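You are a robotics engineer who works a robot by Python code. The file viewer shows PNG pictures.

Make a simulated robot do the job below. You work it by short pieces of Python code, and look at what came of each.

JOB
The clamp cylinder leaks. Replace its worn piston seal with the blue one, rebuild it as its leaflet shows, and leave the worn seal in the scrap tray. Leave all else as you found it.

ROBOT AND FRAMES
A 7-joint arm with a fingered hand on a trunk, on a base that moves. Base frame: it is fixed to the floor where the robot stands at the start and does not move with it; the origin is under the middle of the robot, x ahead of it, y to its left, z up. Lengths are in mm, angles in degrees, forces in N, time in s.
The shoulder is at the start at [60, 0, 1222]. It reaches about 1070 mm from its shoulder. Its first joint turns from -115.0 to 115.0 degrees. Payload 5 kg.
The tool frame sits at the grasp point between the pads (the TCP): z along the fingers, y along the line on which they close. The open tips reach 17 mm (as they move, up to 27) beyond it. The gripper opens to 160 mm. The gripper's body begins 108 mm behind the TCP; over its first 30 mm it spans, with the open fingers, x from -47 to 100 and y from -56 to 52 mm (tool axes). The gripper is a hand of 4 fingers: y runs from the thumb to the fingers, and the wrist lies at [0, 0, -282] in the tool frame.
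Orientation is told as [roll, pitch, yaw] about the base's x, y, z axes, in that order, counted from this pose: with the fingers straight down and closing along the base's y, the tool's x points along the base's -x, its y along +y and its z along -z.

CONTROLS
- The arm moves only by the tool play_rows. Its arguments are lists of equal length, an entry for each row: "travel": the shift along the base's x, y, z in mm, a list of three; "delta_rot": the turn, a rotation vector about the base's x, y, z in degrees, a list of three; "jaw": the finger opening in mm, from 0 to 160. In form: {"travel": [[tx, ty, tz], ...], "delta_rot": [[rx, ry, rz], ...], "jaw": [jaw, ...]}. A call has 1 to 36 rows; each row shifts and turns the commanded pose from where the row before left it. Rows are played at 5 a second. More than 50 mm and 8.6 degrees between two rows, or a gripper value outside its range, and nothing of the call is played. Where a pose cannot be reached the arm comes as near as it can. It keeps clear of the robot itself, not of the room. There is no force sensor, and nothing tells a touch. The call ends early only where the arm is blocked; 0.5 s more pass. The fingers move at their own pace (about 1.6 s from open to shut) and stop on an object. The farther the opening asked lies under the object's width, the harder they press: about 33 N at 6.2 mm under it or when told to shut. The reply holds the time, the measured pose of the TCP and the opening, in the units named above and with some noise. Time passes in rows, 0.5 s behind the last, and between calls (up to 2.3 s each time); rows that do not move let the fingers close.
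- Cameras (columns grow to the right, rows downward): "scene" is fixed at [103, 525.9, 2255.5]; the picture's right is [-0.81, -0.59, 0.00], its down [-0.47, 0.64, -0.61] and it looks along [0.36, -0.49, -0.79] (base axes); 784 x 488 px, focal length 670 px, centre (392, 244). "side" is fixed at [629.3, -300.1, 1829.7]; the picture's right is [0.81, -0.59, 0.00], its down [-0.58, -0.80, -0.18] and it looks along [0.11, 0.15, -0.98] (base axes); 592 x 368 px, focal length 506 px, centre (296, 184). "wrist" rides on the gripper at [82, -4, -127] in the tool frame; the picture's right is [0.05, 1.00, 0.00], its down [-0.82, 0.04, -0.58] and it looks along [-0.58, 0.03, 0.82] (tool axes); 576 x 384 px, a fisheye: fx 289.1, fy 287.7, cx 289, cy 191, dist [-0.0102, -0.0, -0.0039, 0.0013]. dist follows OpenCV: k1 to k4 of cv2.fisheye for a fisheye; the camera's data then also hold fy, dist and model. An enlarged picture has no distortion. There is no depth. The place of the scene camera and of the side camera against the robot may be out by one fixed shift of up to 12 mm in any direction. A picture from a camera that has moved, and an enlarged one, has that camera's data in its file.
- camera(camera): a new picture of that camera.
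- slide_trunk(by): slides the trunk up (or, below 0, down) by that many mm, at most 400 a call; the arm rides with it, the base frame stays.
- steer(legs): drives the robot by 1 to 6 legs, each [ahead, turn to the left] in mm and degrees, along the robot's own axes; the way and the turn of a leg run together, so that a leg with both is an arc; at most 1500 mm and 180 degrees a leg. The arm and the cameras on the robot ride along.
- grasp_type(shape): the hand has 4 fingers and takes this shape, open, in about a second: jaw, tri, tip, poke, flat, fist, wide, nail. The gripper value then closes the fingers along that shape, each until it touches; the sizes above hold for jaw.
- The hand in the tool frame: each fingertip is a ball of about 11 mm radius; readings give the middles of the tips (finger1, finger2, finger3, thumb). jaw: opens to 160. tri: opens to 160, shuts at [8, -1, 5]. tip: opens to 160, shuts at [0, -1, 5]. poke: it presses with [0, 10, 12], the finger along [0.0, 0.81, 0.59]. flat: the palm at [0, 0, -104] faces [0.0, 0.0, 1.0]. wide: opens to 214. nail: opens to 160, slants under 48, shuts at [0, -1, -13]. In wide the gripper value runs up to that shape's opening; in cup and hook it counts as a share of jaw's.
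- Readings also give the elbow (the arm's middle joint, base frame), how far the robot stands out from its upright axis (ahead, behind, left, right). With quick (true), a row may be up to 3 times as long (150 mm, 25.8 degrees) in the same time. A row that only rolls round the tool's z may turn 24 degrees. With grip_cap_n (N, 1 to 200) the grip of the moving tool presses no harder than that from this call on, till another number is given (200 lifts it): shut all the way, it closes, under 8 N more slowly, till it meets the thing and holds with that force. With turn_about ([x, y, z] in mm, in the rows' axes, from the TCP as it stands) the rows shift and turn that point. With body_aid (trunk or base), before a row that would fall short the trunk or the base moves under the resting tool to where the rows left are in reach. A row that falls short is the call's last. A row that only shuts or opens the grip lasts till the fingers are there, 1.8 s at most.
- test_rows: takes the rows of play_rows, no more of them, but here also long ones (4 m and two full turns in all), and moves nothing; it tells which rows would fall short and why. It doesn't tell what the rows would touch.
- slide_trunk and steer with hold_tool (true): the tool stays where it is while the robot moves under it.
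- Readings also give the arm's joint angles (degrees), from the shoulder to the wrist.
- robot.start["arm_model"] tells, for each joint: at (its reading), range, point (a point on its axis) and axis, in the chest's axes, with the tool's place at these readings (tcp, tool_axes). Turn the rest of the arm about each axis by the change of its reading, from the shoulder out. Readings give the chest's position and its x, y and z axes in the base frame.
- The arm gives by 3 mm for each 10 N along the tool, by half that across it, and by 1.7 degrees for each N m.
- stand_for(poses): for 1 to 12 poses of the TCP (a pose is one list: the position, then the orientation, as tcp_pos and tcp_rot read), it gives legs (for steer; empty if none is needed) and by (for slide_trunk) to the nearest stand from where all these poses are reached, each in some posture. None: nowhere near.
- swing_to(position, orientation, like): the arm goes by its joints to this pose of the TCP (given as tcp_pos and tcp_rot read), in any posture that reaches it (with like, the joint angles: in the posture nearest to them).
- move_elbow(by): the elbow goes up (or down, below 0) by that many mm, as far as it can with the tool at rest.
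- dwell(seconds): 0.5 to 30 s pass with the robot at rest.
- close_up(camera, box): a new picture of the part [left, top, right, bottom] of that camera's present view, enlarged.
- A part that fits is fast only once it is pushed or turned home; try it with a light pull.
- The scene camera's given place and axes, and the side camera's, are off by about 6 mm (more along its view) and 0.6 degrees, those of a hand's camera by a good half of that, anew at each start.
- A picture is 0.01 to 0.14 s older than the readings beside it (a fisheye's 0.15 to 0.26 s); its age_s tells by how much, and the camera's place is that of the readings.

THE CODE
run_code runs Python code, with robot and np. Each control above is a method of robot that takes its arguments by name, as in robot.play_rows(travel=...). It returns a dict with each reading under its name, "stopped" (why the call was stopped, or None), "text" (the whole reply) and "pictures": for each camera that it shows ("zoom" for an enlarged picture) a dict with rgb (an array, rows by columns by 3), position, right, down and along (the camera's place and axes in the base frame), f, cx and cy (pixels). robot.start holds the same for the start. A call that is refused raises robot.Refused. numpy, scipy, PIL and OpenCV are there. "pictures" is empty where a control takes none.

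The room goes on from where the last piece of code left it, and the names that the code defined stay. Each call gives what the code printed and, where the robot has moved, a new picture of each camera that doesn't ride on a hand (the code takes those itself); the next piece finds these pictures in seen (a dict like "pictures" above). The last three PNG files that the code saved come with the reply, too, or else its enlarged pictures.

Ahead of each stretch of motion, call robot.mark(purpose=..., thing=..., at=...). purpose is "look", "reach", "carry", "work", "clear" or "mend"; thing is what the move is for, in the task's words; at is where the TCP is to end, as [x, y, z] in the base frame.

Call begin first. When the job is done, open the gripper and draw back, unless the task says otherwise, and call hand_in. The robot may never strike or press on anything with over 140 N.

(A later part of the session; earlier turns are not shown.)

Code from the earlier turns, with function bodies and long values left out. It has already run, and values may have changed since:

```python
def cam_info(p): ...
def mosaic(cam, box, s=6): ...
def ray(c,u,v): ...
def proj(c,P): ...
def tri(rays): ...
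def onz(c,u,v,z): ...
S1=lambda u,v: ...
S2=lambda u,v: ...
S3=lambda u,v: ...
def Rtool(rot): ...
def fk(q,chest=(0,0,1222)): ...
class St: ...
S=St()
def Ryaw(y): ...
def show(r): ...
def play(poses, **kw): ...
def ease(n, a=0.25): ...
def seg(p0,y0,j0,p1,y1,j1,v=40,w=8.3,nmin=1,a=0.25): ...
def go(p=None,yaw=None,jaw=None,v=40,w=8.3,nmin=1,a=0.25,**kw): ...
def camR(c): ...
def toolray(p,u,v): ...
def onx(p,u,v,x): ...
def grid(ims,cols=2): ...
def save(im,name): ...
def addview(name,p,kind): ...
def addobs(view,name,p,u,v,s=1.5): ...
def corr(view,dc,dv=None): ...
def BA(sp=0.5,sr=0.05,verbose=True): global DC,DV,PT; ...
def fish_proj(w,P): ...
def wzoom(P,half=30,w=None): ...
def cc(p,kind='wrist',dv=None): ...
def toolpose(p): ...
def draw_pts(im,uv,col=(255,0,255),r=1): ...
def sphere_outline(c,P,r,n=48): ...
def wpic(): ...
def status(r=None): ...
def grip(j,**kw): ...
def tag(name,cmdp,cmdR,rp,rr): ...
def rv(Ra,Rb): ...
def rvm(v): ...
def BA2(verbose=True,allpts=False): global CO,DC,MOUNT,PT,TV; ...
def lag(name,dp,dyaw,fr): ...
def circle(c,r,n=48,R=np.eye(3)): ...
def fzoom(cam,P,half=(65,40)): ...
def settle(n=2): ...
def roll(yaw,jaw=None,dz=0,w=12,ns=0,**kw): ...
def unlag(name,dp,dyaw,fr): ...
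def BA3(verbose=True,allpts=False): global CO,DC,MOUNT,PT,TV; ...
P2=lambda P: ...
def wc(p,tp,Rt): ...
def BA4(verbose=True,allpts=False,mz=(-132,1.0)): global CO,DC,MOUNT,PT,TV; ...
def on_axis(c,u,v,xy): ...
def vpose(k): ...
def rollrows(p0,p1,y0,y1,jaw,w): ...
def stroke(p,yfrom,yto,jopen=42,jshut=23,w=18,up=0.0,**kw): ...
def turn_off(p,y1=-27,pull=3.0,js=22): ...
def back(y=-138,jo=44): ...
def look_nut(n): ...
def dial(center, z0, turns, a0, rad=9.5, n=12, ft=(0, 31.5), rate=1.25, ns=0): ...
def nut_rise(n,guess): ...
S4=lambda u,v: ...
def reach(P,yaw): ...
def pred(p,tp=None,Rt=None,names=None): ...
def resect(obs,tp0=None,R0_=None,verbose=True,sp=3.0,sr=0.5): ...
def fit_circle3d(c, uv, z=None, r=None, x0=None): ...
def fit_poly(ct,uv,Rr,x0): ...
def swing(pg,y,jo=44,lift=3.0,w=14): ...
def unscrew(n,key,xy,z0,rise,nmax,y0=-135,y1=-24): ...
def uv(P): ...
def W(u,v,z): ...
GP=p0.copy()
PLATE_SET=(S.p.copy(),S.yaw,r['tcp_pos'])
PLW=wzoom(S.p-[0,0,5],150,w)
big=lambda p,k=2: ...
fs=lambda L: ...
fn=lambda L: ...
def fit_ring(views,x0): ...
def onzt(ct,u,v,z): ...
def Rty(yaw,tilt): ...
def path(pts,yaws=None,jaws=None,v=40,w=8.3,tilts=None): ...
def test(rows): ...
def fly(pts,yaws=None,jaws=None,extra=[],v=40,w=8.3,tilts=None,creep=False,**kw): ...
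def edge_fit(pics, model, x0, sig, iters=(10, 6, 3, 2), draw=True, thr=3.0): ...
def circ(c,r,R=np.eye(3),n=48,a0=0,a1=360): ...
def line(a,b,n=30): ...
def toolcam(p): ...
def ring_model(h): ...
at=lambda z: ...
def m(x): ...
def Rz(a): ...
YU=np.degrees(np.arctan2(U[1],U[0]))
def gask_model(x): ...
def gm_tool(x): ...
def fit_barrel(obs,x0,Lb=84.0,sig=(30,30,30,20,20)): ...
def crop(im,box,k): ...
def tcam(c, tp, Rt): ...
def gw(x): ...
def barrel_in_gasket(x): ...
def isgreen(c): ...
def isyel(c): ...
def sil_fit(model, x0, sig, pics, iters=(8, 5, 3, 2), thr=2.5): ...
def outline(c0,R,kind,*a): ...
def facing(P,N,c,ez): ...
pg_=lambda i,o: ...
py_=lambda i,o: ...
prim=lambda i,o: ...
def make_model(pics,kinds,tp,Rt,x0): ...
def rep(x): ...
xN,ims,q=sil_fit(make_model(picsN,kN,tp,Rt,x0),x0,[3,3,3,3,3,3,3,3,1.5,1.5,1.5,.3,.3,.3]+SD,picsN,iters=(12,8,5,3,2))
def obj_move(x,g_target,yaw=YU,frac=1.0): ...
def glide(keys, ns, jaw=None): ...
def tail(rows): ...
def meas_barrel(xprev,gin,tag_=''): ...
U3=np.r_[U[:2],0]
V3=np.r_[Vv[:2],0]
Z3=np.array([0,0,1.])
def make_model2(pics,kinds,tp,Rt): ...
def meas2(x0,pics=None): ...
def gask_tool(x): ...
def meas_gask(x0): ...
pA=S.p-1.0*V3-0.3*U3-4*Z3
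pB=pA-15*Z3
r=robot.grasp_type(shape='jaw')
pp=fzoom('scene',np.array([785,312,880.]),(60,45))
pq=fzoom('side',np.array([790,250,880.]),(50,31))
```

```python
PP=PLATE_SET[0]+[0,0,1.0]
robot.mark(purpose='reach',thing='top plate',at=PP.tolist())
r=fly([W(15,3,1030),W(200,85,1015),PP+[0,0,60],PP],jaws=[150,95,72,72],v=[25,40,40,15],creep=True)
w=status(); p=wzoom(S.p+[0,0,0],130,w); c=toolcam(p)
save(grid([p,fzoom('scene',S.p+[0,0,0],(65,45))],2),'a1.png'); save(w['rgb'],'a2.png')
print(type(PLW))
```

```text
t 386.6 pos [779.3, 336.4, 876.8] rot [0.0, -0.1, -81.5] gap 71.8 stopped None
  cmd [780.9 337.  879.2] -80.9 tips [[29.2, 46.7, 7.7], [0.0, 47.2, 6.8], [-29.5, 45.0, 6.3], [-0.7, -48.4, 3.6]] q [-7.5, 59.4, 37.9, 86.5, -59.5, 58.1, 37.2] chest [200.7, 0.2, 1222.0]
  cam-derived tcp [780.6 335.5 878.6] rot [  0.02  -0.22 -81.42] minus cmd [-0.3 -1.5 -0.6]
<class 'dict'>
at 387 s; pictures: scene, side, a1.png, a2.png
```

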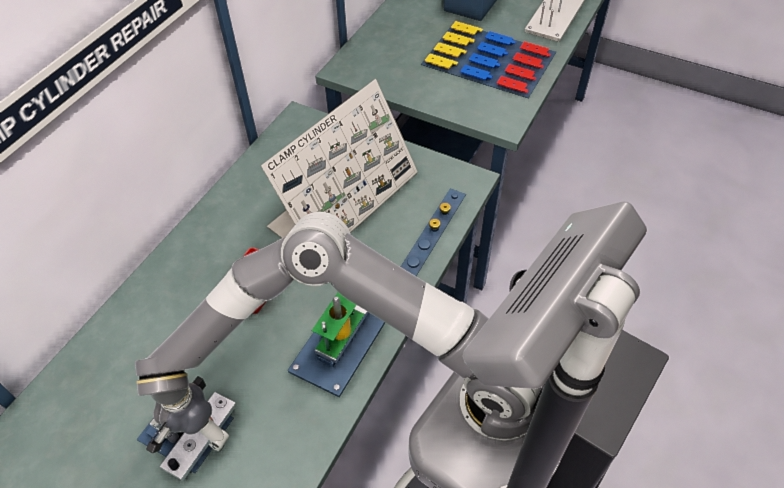

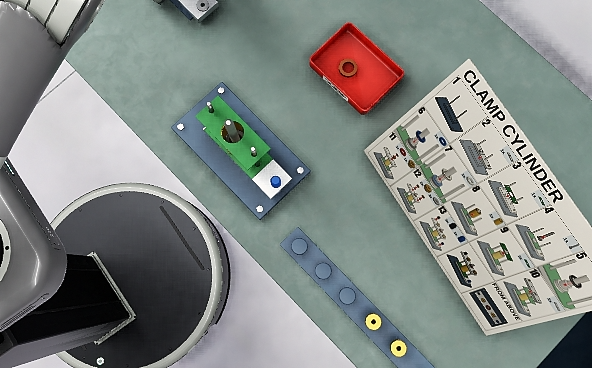

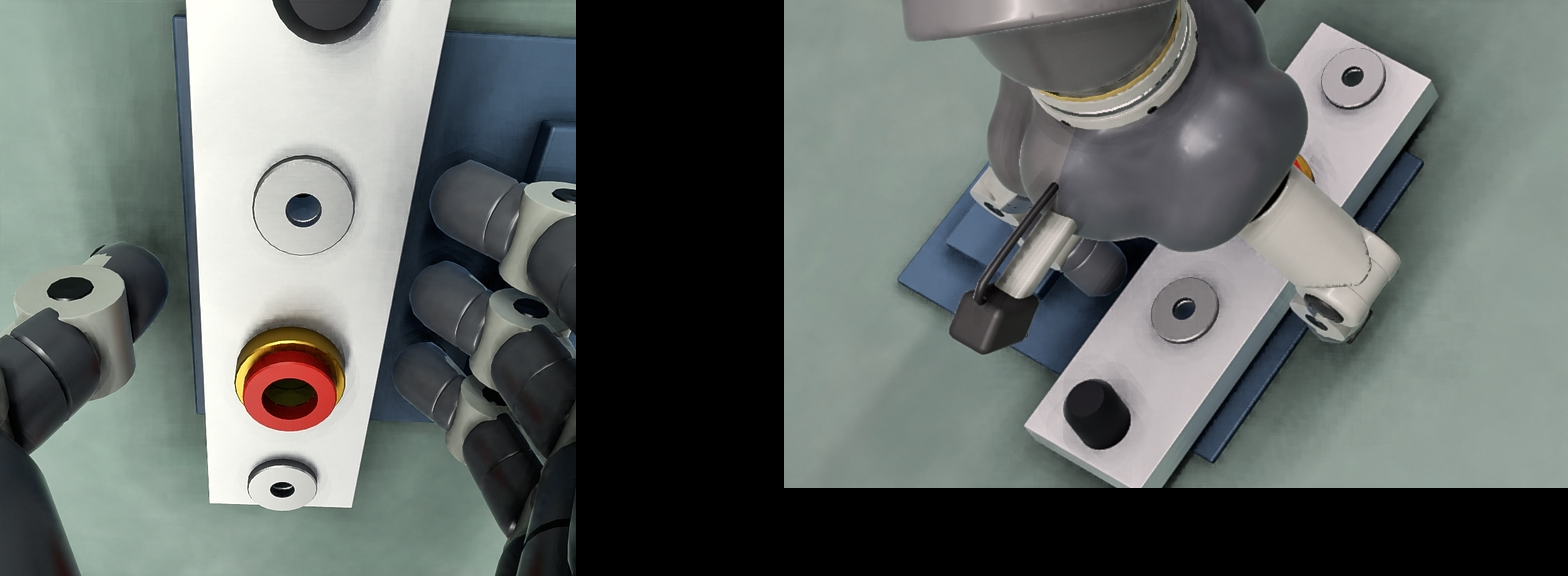

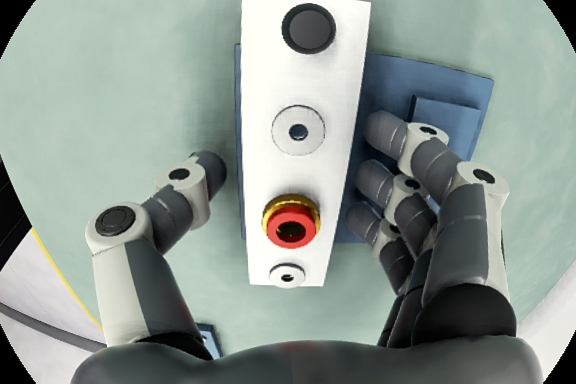

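```python
def plate_model(x):
    # tool frame: x0:3 plate top at bush axis, rx,ry,yaw, then washer L (2), washer R (2), wiper (2), hw, hwip, rw, rh, rwo, rwi
    R=rvm([x[3],x[4],0])@Rz(x[5]); c0=x[:3]; P=lambda a,b,h=0: c0+R@[a,b,-h]
    return [line(P(-65,27.85),P(80,27.85),30),line(P(-65,-27.85),P(80,-27.85),30),line(P(-70,-25),P(-70,-15),4),line(P(-70,15),P(-70,25),4),
            circ(P(55+x[6],x[7],x[12]),x[14],R,20,70,290),circ(P(55+x[6],x[7],x[12]),x[15],R,12,-80,80),circ(P(55+x[6],x[7],0),x[14],R,10,-50,50),
            circ(P(-55+x[8],x[9],x[12]),x[14],R,20,90,270),circ(P(-55+x[8],x[9],x[12]),x[15],R,16),
            circ(P(x[10],x[11],x[13]),x[16],R,20,80,280),circ(P(x[10],x[11],x[13]),x[17],R,24)]
x0=np.r_[-25,0,-1,0,0,0, 0,0,0,0,0,0, 3,12,13,4.6,13,8.2]
xpl,ims,q=edge_fit([(p,c)],plate_model,x0,[3,3,3,1,1,1,1.5,1.5,1.5,1.5,1.5,1.5,.7,2,1,.5,1.5,1],iters=(12,8,5,3,2)); print(xpl.round(2),q); save(ims[0],'a1.png')
pa=fzoom('side',W(0,0,1020),(50,31)); pb_=fzoom('scene',W(0,0,1010),(50,31))
def tops(x): return [circ(x[0:3],3.0,n=20),circ(x[3:6],3.0,n=20),circ(x[6:9],3.0,n=20)]
xr,ims,q=edge_fit([(pa,cc(pa,'side')),(pb_,cc(pb_,'scene'))],tops,np.r_[PT['tieL'],PT['tieR'],PT['rodtop']],[1,1,.3]*3,iters=(4,3,2))
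print([uv(xr[i:i+3]).round(2) for i in (0,3,6)],q); save(grid(ims,2),'a2.png')
```

```text
[-25.25   1.72  -0.02   0.01   0.36  -0.12   0.44  -0.    -0.74  -0.15
  -0.4   -0.49   3.43  13.41  13.03   4.54  13.82   8.36] 0.98
[array([  55.22,    0.1 , 1016.26]), array([ -54.89,    0.18, 1016.1 ]), array([   0.22,   -0.51, 1039.52])] 0.9
at 387 s; pictures: a1.png, a2.png
```

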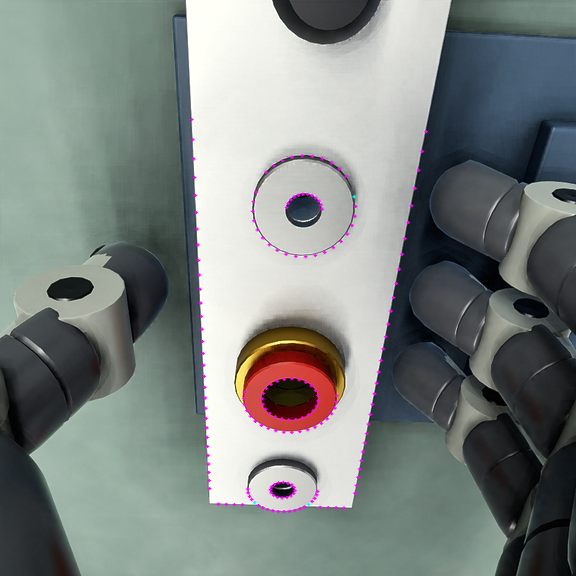

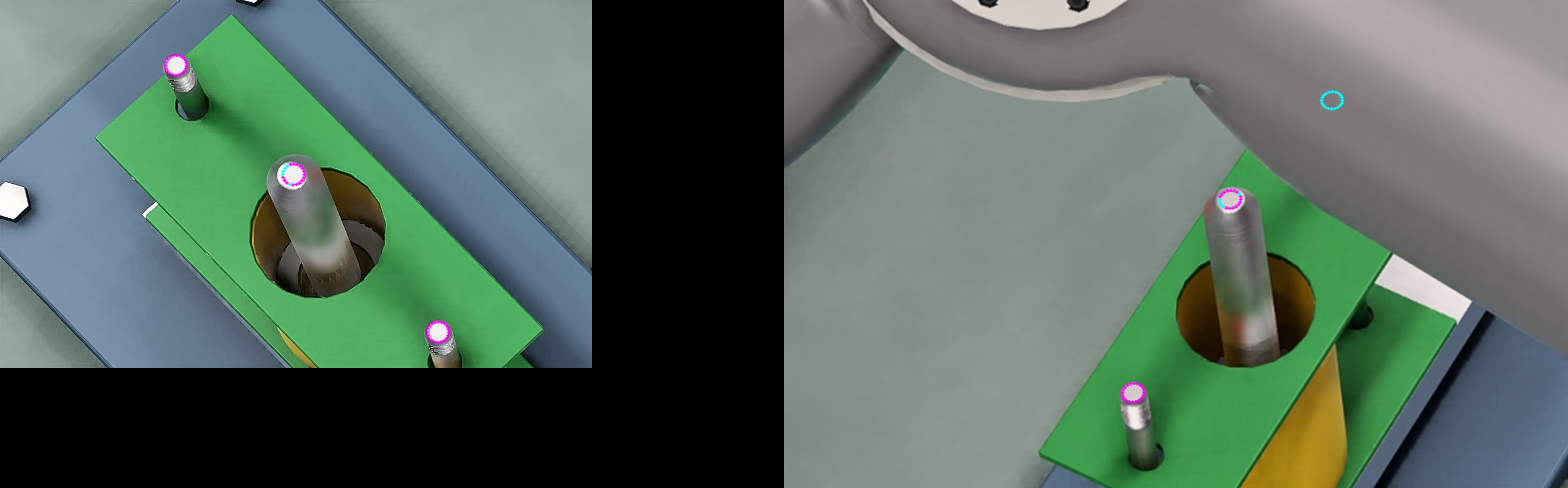

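```python
PP2=S.p+2.2*V3
r=play([(PP2,S.R,64),(PP2,S.R,40),(PP2,S.R,40)],grip_cap_n=20); show(r)
PH=W(26.2,0.6,1070)
robot.mark(purpose='carry',thing='top plate',at=PH.tolist())
if 50<r['finger_gap']<58:
    r=fly([PP2+[0,0,35],W(200,62,1058),W(110,14,1080),W(45,2,1080),PH],v=[12,28,28,22,12],creep=True)
w=status(); p=wzoom(S.p+[0,0,0],130,w); c=toolcam(p)
x0=xpl.copy(); x0[1]=-0.6
xpl2,ims,q=edge_fit([(p,c)],plate_model,x0,[3,3,3,2,2,2,1.5,1.5,1.5,1.5,1.5,1.5,.01,.01,.01,.01,.01,.01],iters=(12,8,5,3,2)); print(xpl2.round(2),q)
ps=fzoom('scene',S.p+[0,0,-15],(65,45)); pd=fzoom('side',S.p+[0,0,-10]-25*U3,(65,40))
save(ims[0],'a1.png'); save(grid([ps,pd],2),'a2.png')
```

```text
t 387.9 pos [781.6, 336.9, 877.0] rot [0.1, -0.1, -81.5] gap 51.5 stopped None
  cmd [783.1 337.3 879.2] -80.9 tips [[30.1, 36.2, 5.5], [0.3, 36.6, 6.1], [-29.8, 36.2, 5.8], [0.5, -38.4, 3.6]] q [-7.6, 59.5, 37.8, 86.1, -59.5, 58.3, 37.0] chest [200.6, 0.1, 1222.0]
t 392.8 pos [682.3, -6.6, 1070.3] rot [0.0, -0.1, -81.5] gap 50.9 stopped None
  cmd [ 682.3   -7.  1070. ] -80.9 tips [[30.1, 36.2, 5.5], [0.3, 36.6, 6.1], [-29.8, 36.2, 5.8], [0.3, -37.4, 4.7]] q [53.4, 18.8, 58.7, 123.1, -36.8, 57.2, -5.1] chest [199.5, 0.9, 1222.4]
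  cam-derived tcp [ 682.5   -7.3 1071. ] rot [  0.06  -0.16 -81.44] minus cmd [ 0.2 -0.2  1. ]
[-25.04   0.37   0.12   0.32   0.14  -0.06   0.28  -0.01  -0.83  -0.13
  -0.67  -0.48   3.43  13.41  13.03   4.54  13.82   8.36] 0.99
at 393 s; pictures: scene, side, a1.png, a2.png
```

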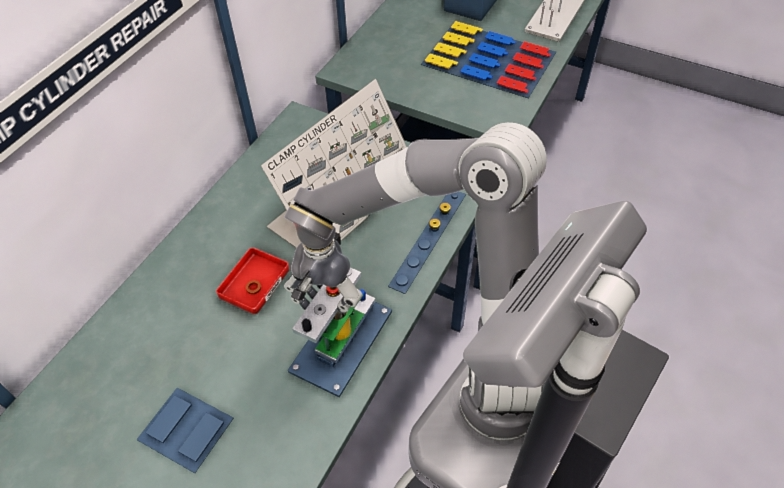

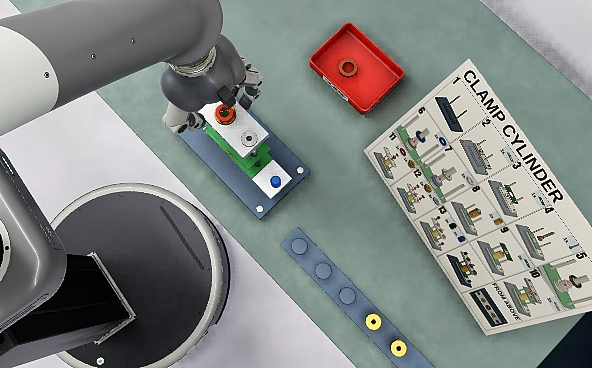

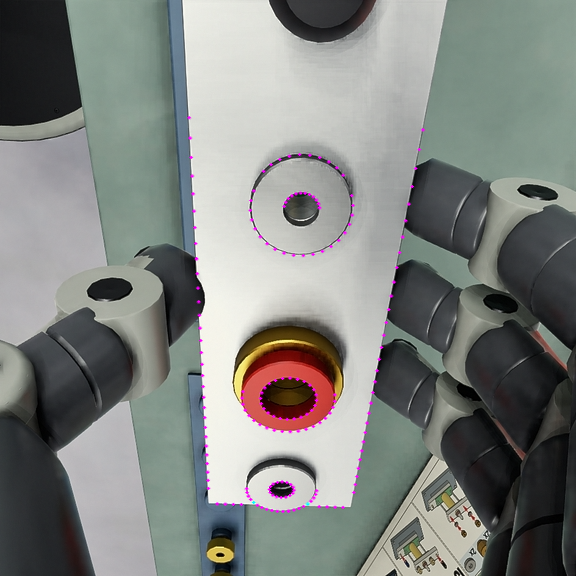

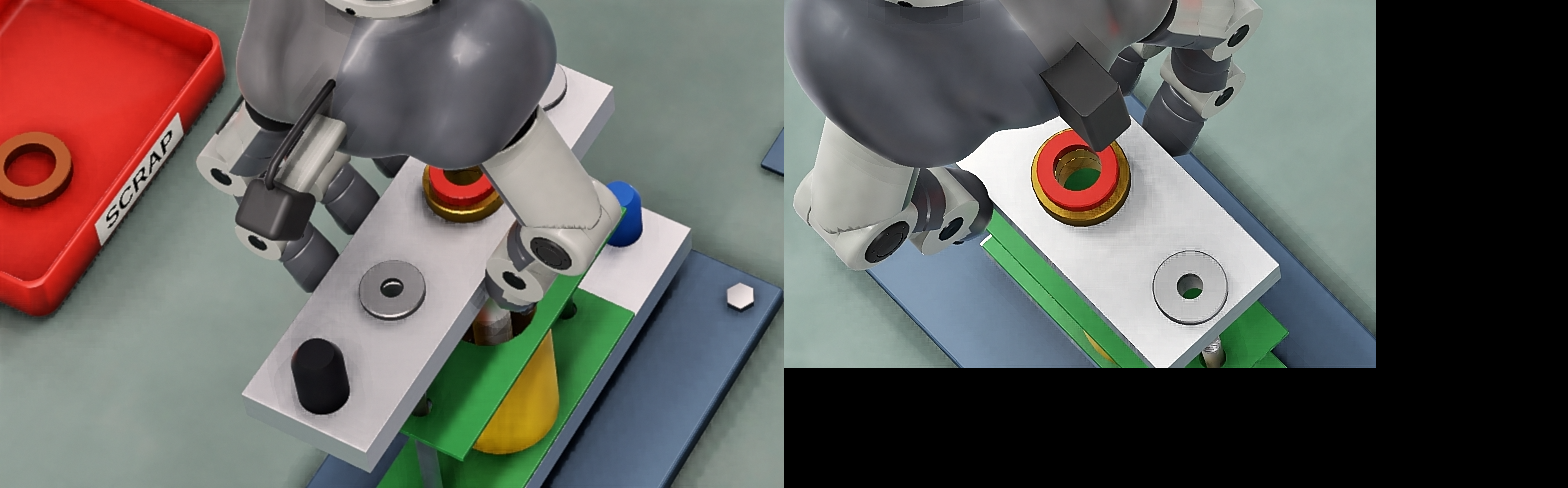

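```python
PD=dict(hw=3.2,hwip=13.3,rw=13.0,rh=4.55,rwo=13.85,rwi=8.35)
def meas_plate(x0,skip=(),iters=(8,5,3,2)):
    w=wpic(); tp,Rt=toolpose(w); g=x0[:3]
    ps=fzoom('scene',g+[0,0,-5]+25*U3,(60,42)); pd=fzoom('side',g+[0,0,0]-25*U3,(50,31)); pw=wzoom(g+25*U3,130,w)
    def model(x):
        R=rvm([x[3],x[4],0])@Rz(x[5]); c0=x[:3]; P=lambda a,b,h=0: c0+R@[a,b,h]
        # R's y axis is -v. wrist curves are moved by the inverse of the hand correction
        Qh=rvm(x[15:18]); hw=lambda m: (((m[0]-tp-x[12:15])@Qh)+tp,m[1]@Qh,[2])
        wl=P(55+x[6],x[7],PD['hw']); wr=P(-55+x[8],x[9],PD['hw']); wi=P(x[10],x[11],PD['hwip'])
        M=[hw(line(P(-65,27.85),P(80,27.85),30)),hw(line(P(-65,-27.85),P(80,-27.85),30)),hw(line(P(-70,-25),P(-70,-15),4)),hw(line(P(-70,15),P(-70,25),4)),
           hw(circ(wl,PD['rw'],R,20,70,290)),hw(circ(wl,PD['rh'],R,8,-80,80)),hw(circ(wr,PD['rw'],R,20,90,270)),hw(circ(wr,PD['rh'],R,12)),hw(circ(wi,PD['rwo'],R,20,80,280)),hw(circ(wi,PD['rwi'],R,20)),
           line(P(60,-27.85),P(118,-27.85),14)+([0],),line(P(60,27.85),P(118,27.85),14)+([0],),line(P(120,-25),P(120,25),14)+([0],),line(P(-70,5),P(-70,25),6)+([0],),line(P(-68,27.85),P(-45,27.85),6)+([0],),
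           circ(wl,PD['rw'],R,16,120,290)+([0],),circ(wl,PD['rh'],R,10)+([0],),
           line(P(-68,27.85),P(-15,27.85),14)+([1],),line(P(-68,-27.85),P(-15,-27.85),14)+([1],),line(P(-70,-25),P(-70,25),14)+([1],),
           circ(wr,PD['rw'],R,24)+([1],),circ(wr,PD['rh'],R,12)+([1],),circ(wi,PD['rwo'],R,16,20,200)+([1],),circ(wi,PD['rwi'],R,12,20,200)+([1],)]
        return [m_ for i,m_ in enumerate(M) if i not in skip]
    x0=x0.copy(); x0[12:]=0
    x,ims,q=edge_fit([(ps,cc(ps,'scene')),(pd,cc(pd,'side')),(pw,wc(pw,tp,Rt))],model,x0,[3,3,3,1,1,1,1,1,1,1,1,1,1.5,1.5,1.5,.1,.1,.1],iters=iters)
    R=rvm([x[3],x[4],0])@Rz(x[5]); P=lambda a,b,h=0: x[:3]+R@[a,b,h]
    print('plate',uv(x[:3]).round(2),'tilt',x[3:5].round(2),'yaw',(x[5]-YU).round(2),'wL',uv(P(55+x[6],x[7],3.2)).round(2),'wR',uv(P(-55+x[8],x[9],3.2)).round(2),'wiper',uv(P(x[10],x[11],13.3)).round(2),'hand',x[12:].round(2),q)
    save(grid(ims[:2],2),'a1.png'); save(ims[2],'a2.png'); return x
xP=meas_plate(np.r_[W(1,0.8,1070.6),0,0,YU,0.3,0,-0.8,0.1,-0.6,0.5,np.zeros(6)])
```

```text
plate [   2.51    0.91 1070.94] tilt [-0.17  0.47] yaw -0.06 wL [  57.39    1.07 1074.05] wR [ -52.82    0.8  1074.23] wiper [   1.97    0.45 1084.25] hand [-0.33  1.16 -0.54  0.06  0.01 -0.01] 0.99
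at 393 s; pictures: a1.png, a2.png
```

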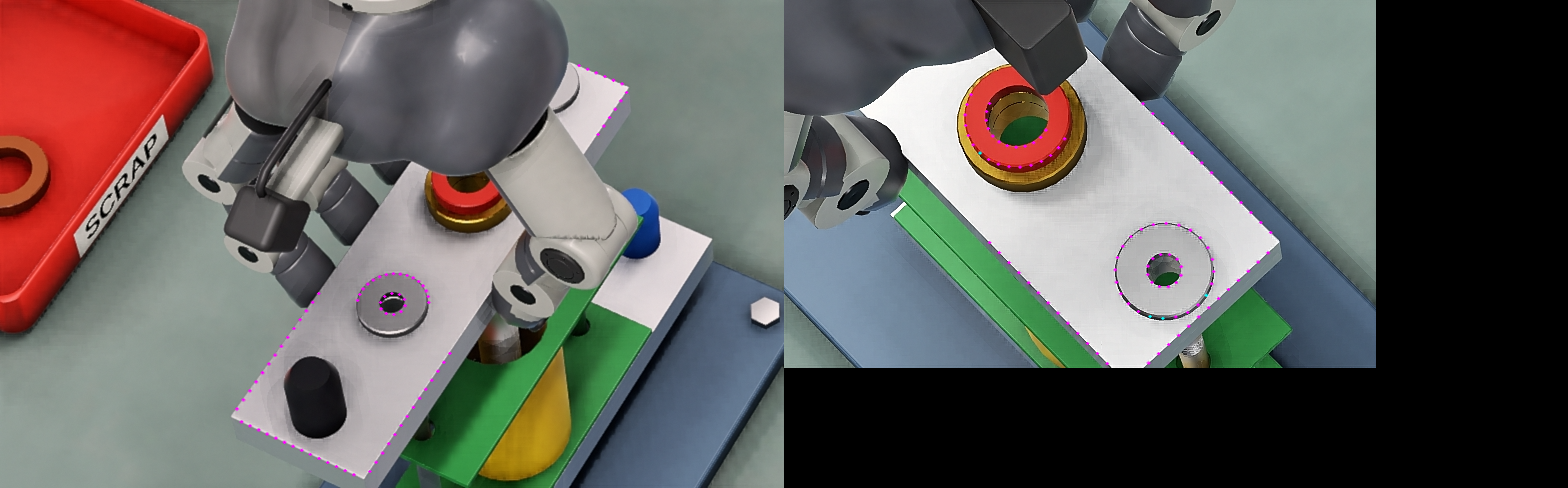

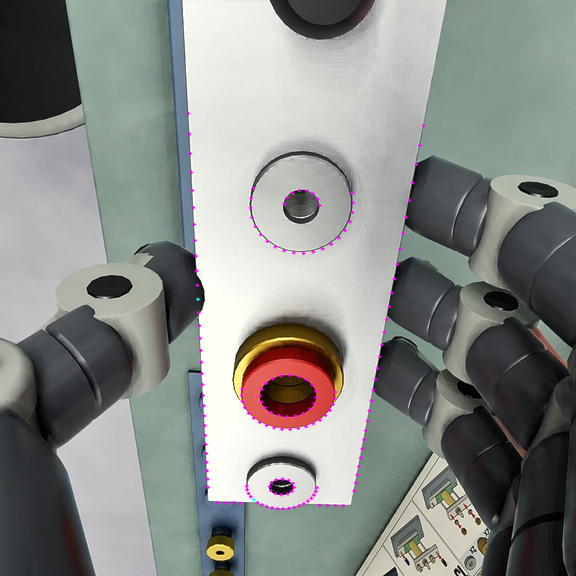

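```python
pA=S.p-2.15*U3-0.8*V3-8*Z3; pB=pA-27*Z3
robot.mark(purpose='carry',thing='top plate',at=(pA-64.5*Z3).tolist())
Rl=rvm([0.1,-0.3,0.06])@S.R
r=play(tail(glide([(pA,Rl),(pB,Rl)],[1.5,3.5]))); show(r)
x0=xP.copy(); x0[:3]=W(0.35,0.1,1036)
xP2=meas_plate(x0)
```

```text
t 394.7 pos [680.4, -10.1, 1035.1] rot [0.2, 0.2, -81.4] gap 50.9 stopped None
  cmd [ 681.8   -9.3 1035. ] -80.9 tips [[30.1, 36.2, 5.5], [0.3, 36.6, 6.1], [-29.8, 36.2, 5.8], [0.3, -37.4, 4.7]] q [50.2, 22.4, 54.8, 125.1, -39.8, 51.6, -0.1] chest [199.6, 0.8, 1222.3]
plate [  -0.74   -0.52 1035.72] tilt [0.06 0.3 ] yaw -0.06 wL [  54.05   -0.42 1039.02] wR [ -56.07   -0.67 1038.82] wiper [  -0.42   -1.08 1049.02] hand [ 0.02  0.77 -0.83  0.04  0.   -0.01] 0.98
at 395 s; pictures: scene, side, a1.png, a2.png
```

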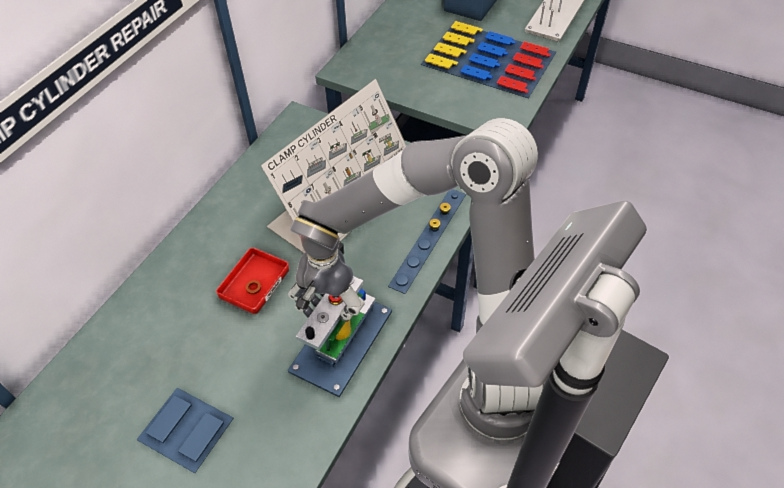

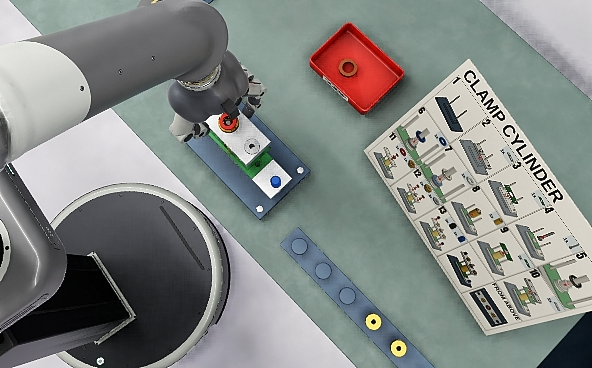

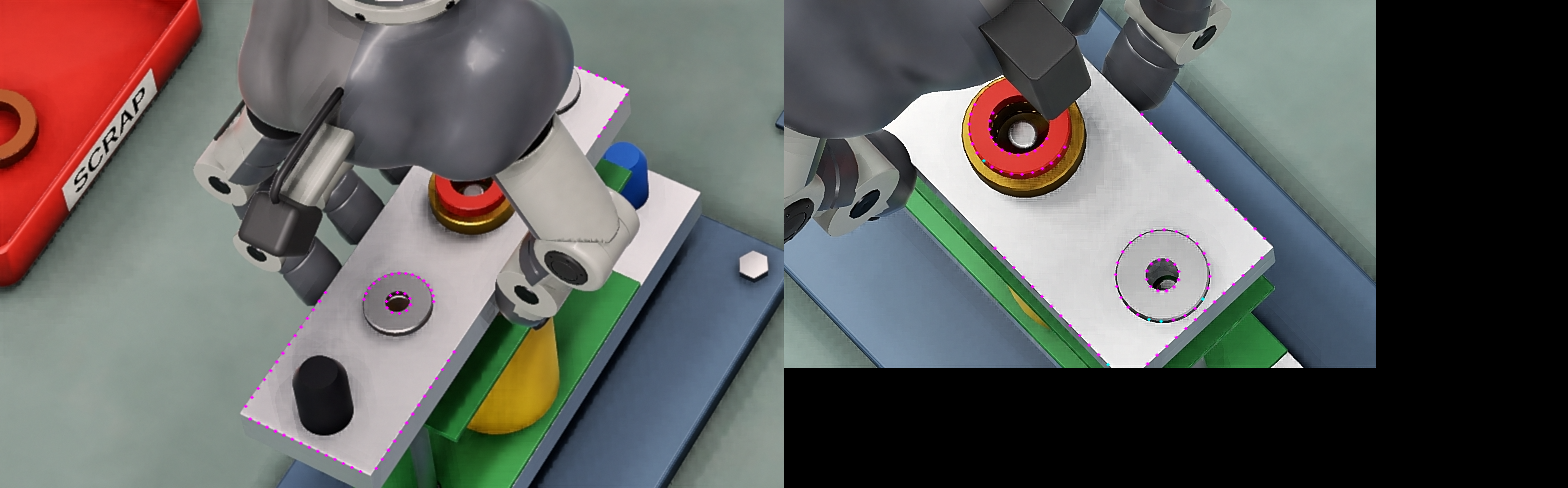

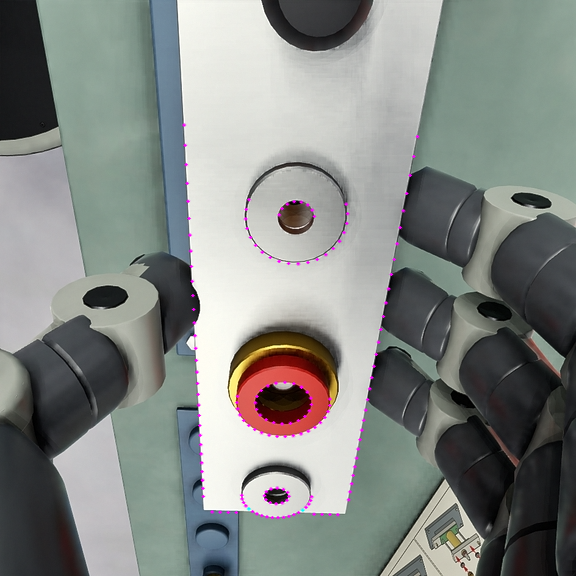

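```python
pA=S.p+1.4*U3+0.7*V3-2*Z3; pB=pA-12*Z3
r=play(tail(glide([(pA,S.R),(pB,S.R)],[1,2.5]))); show(r)
x0=xP2.copy(); x0[:3]=W(0.35,0.1,1021.7)
xP3=meas_plate(x0)
```

```text
t 396.4 pos [681.1, -8.3, 1021.6] rot [0.3, 0.2, -81.4] gap 50.9 stopped None
  cmd [ 682.3   -7.8 1021. ] -80.9 tips [[30.1, 36.2, 5.5], [0.3, 36.6, 6.1], [-29.8, 36.2, 5.8], [0.3, -37.4, 4.7]] q [48.3, 23.9, 53.0, 125.6, -41.3, 49.7, 2.3] chest [199.5, 0.8, 1222.3]
plate [   0.68   -0.62 1021.76] tilt [0.12 0.12] yaw -0.05 wL [  55.49   -0.51 1025.09] wR [ -54.63   -0.77 1024.83] wiper [   0.34   -1.1  1035.06] hand [-0.83  1.07 -0.8   0.14 -0.    0.01] 0.99
at 396 s; pictures: scene, side, a1.png, a2.png
```

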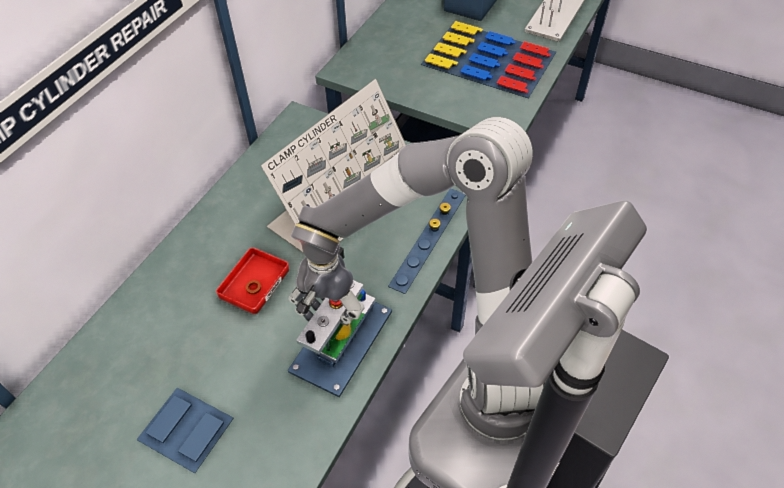

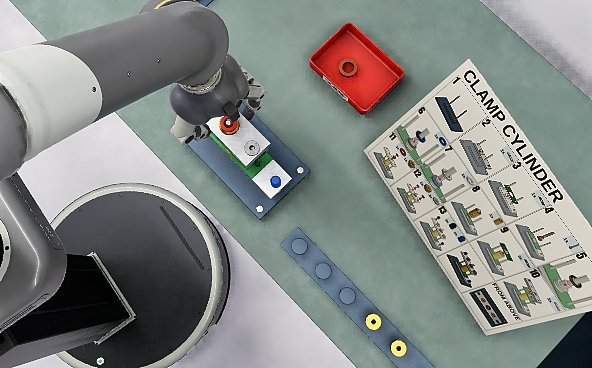

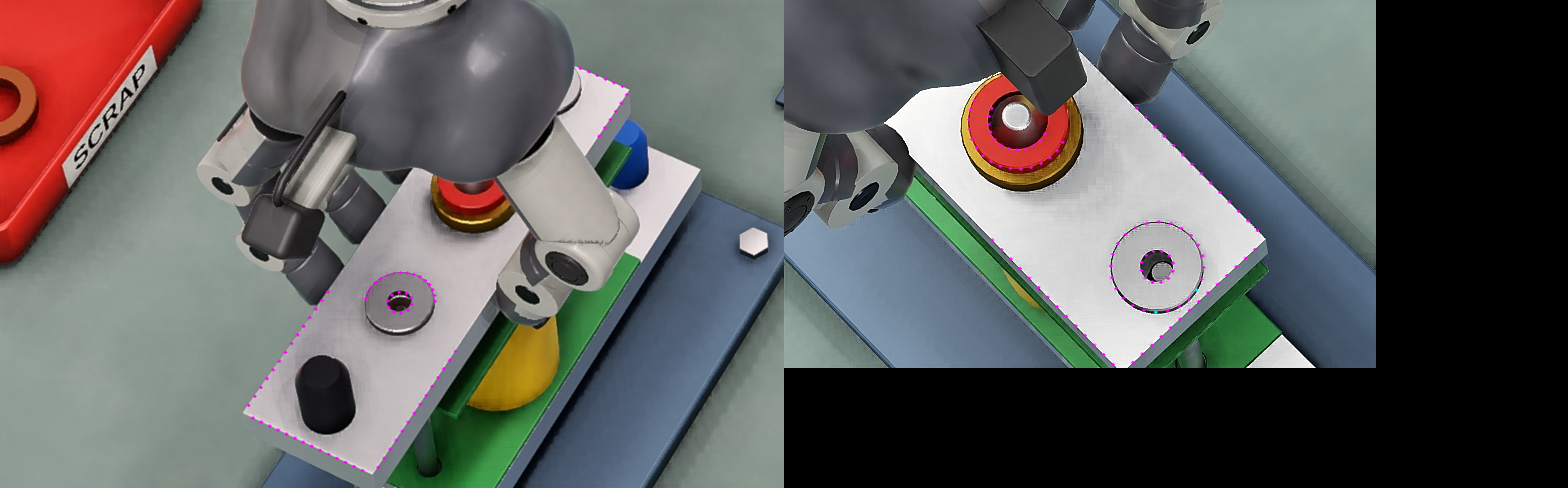

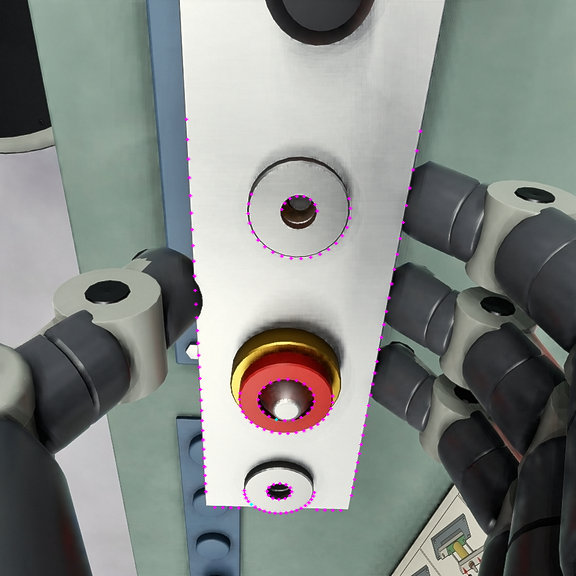

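```python
pA=S.p-0.3*U3+0.85*V3-1*Z3; pB=pA-11*Z3
r=play(tail(glide([(pA,S.R),(pB,S.R)],[1,3]))); show(r)
x0=xP3.copy(); x0[:3]=W(0.4,0.2,1009.8)
xP4=meas_plate(x0)
```

```text
t 398.1 pos [683.6, -7.9, 1018.2] rot [0.6, 0.1, -81.5] gap 51.1 stopped None
  cmd [ 683.2   -8.  1009. ] -80.9 tips [[30.1, 36.2, 5.5], [0.3, 36.6, 6.1], [-29.8, 36.2, 5.8], [0.3, -37.4, 4.7]] q [47.4, 24.6, 52.1, 125.5, -42.0, 49.0, 3.2] chest [198.6, 0.4, 1223.3]
plate [  -1.64    1.35 1014.36] tilt [-0.43 -0.3 ] yaw -0.74 wL [  52.97    2.86 1017.12] wR [ -53.09    0.71 1017.98] wiper [  -3.23   -1.15 1027.67] hand [  3.08 -13.37  -6.52  -0.03  -0.02  -0.63] 0.93
at 398 s; pictures: scene, side, a1.png, a2.png
```

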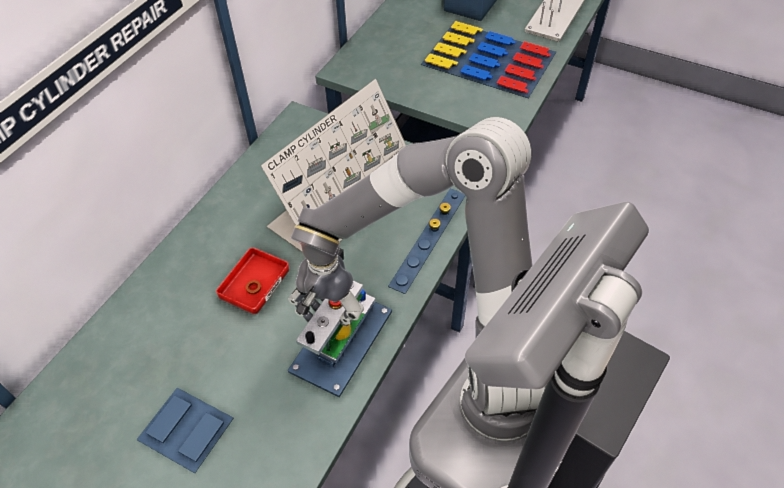

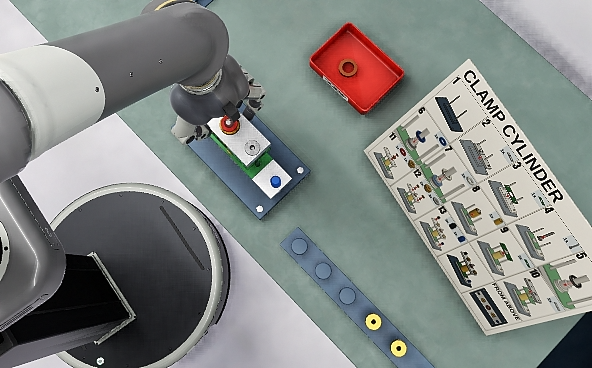

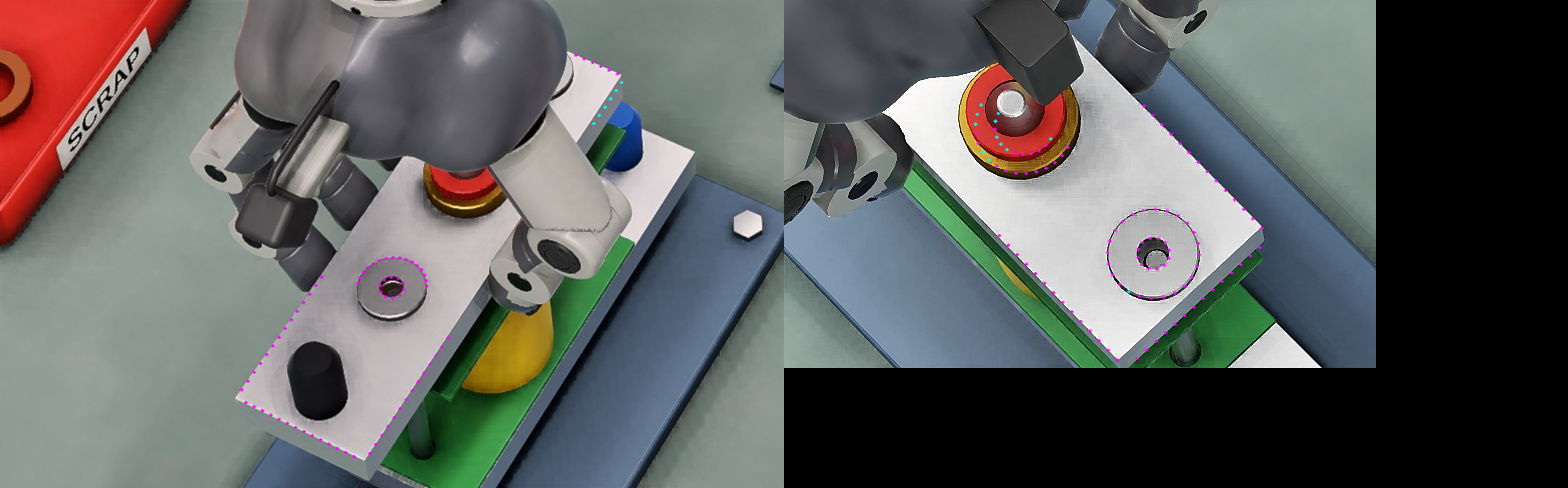

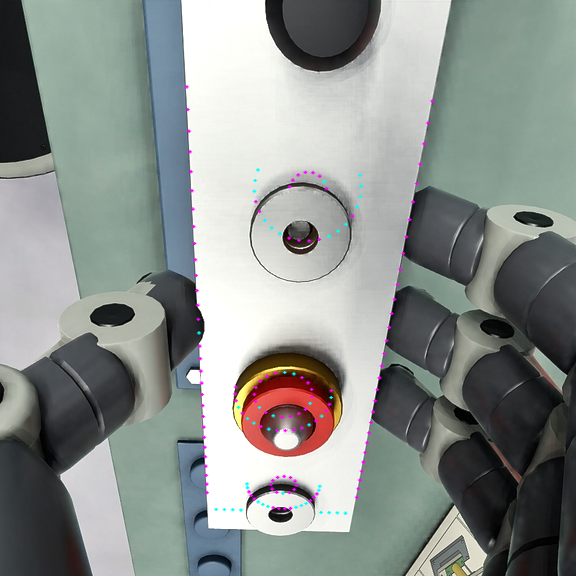

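```python
x0=xP3.copy(); x0[:3]=W(0.6,1.0,1019.3)
xP4=meas_plate(x0)
pa=fzoom('side',PT['tieR'],(25,16)); w=wpic(); pb_=wzoom(PT['tieL'],24,w); save(grid([pa,pb_],2),'a3.png')
```

```text
plate [   0.93    0.29 1019.44] tilt [-0.04 -0.03] yaw -0.09 wL [  55.83    0.39 1022.6 ] wR [ -54.37    0.09 1022.68] wiper [   0.46   -0.2  1032.74] hand [-0.38  1.36 -1.59  0.27  0.    0.  ] 0.97
at 398 s; pictures: a1.png, a2.png, a3.png
```

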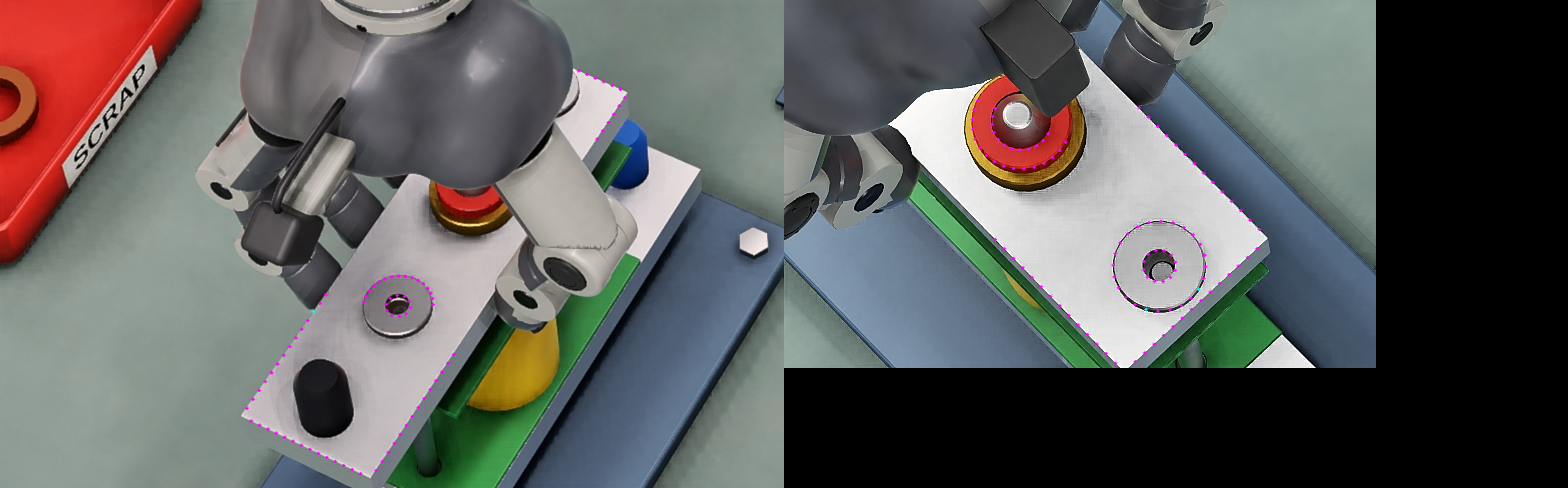

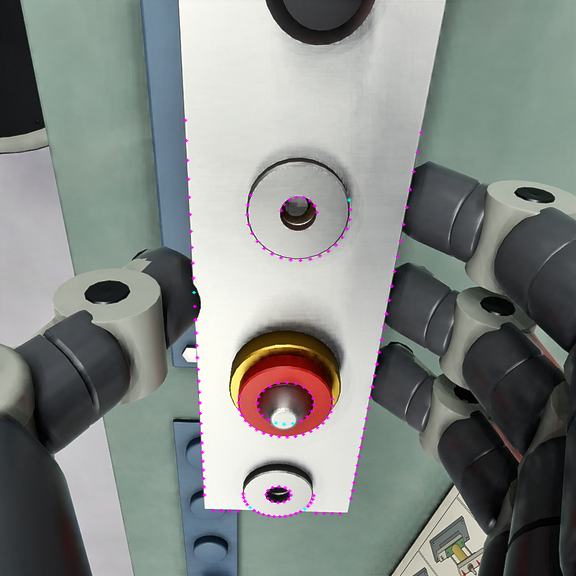

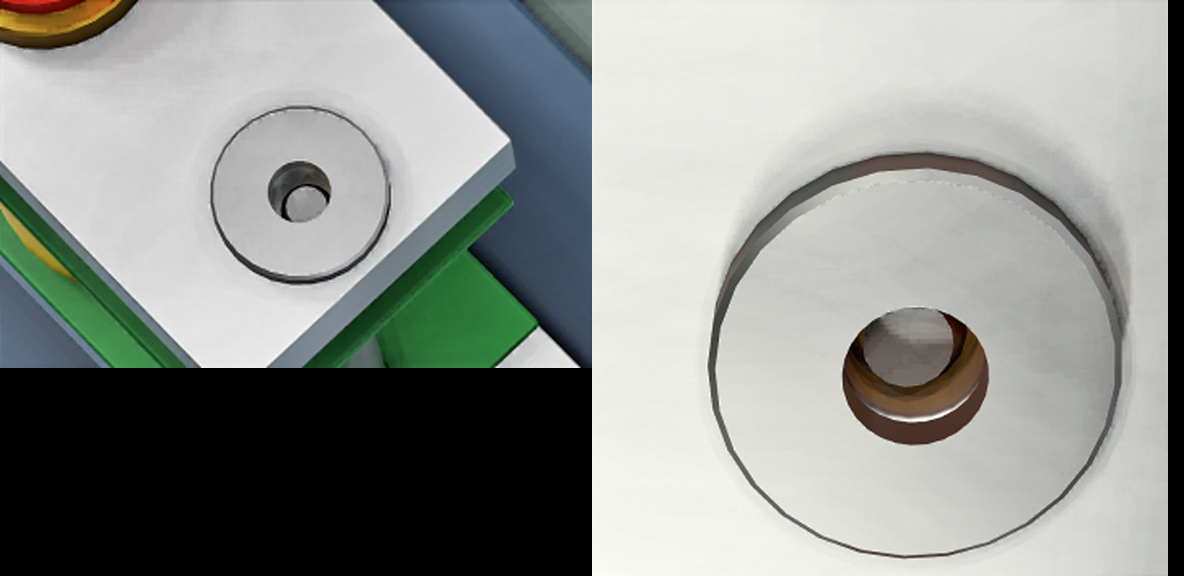

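```python
robot.mark(purpose='mend',thing='top plate',at=(S.p+5*Z3-0.8*U3).tolist())
p0=S.p.copy(); pA=p0+8.6*Z3; pB=pA-1.4*U3; pC=p0+5.0*Z3-0.9*U3
rows=[(p0+4.5*Z3,S.R,S.jaw),(pA,S.R,S.jaw),(pA-0.5*U3,S.R,S.jaw),(pA-1.0*U3,S.R,S.jaw),(pB,S.R,S.jaw),(pB-1.5*Z3+0.2*U3,S.R,S.jaw),(pC,S.R,S.jaw)]
r=play(tail(rows)); show(r)
x0=xP3.copy(); x0[:3]=W(0.2,0.2,r['tcp_pos'][2]+0.7)
xP5=meas_plate(x0)
```

```text
t 400.0 pos [682.5, -10.1, 1013.3] rot [0.3, 0.2, -81.5] gap 51.1 stopped None
  cmd [ 683.3   -8.9 1014. ] -80.9 tips [[30.1, 36.2, 5.5], [0.3, 36.6, 6.1], [-29.8, 36.2, 5.8], [0.3, -37.4, 4.7]] q [47.1, 24.9, 51.6, 125.6, -42.1, 48.6, 3.3] chest [200.8, 1.3, 1222.3]
plate [  -0.42    0.19 1013.77] tilt [0.1  0.07] yaw -0.14 wL [  54.39    0.4  1017.07] wR [ -55.67   -0.02 1016.86] wiper [  -0.15   -0.34 1027.07] hand [-0.26  0.92 -0.59  0.05  0.    0.03] 0.96
at 400 s; pictures: scene, side, a1.png, a2.png
```

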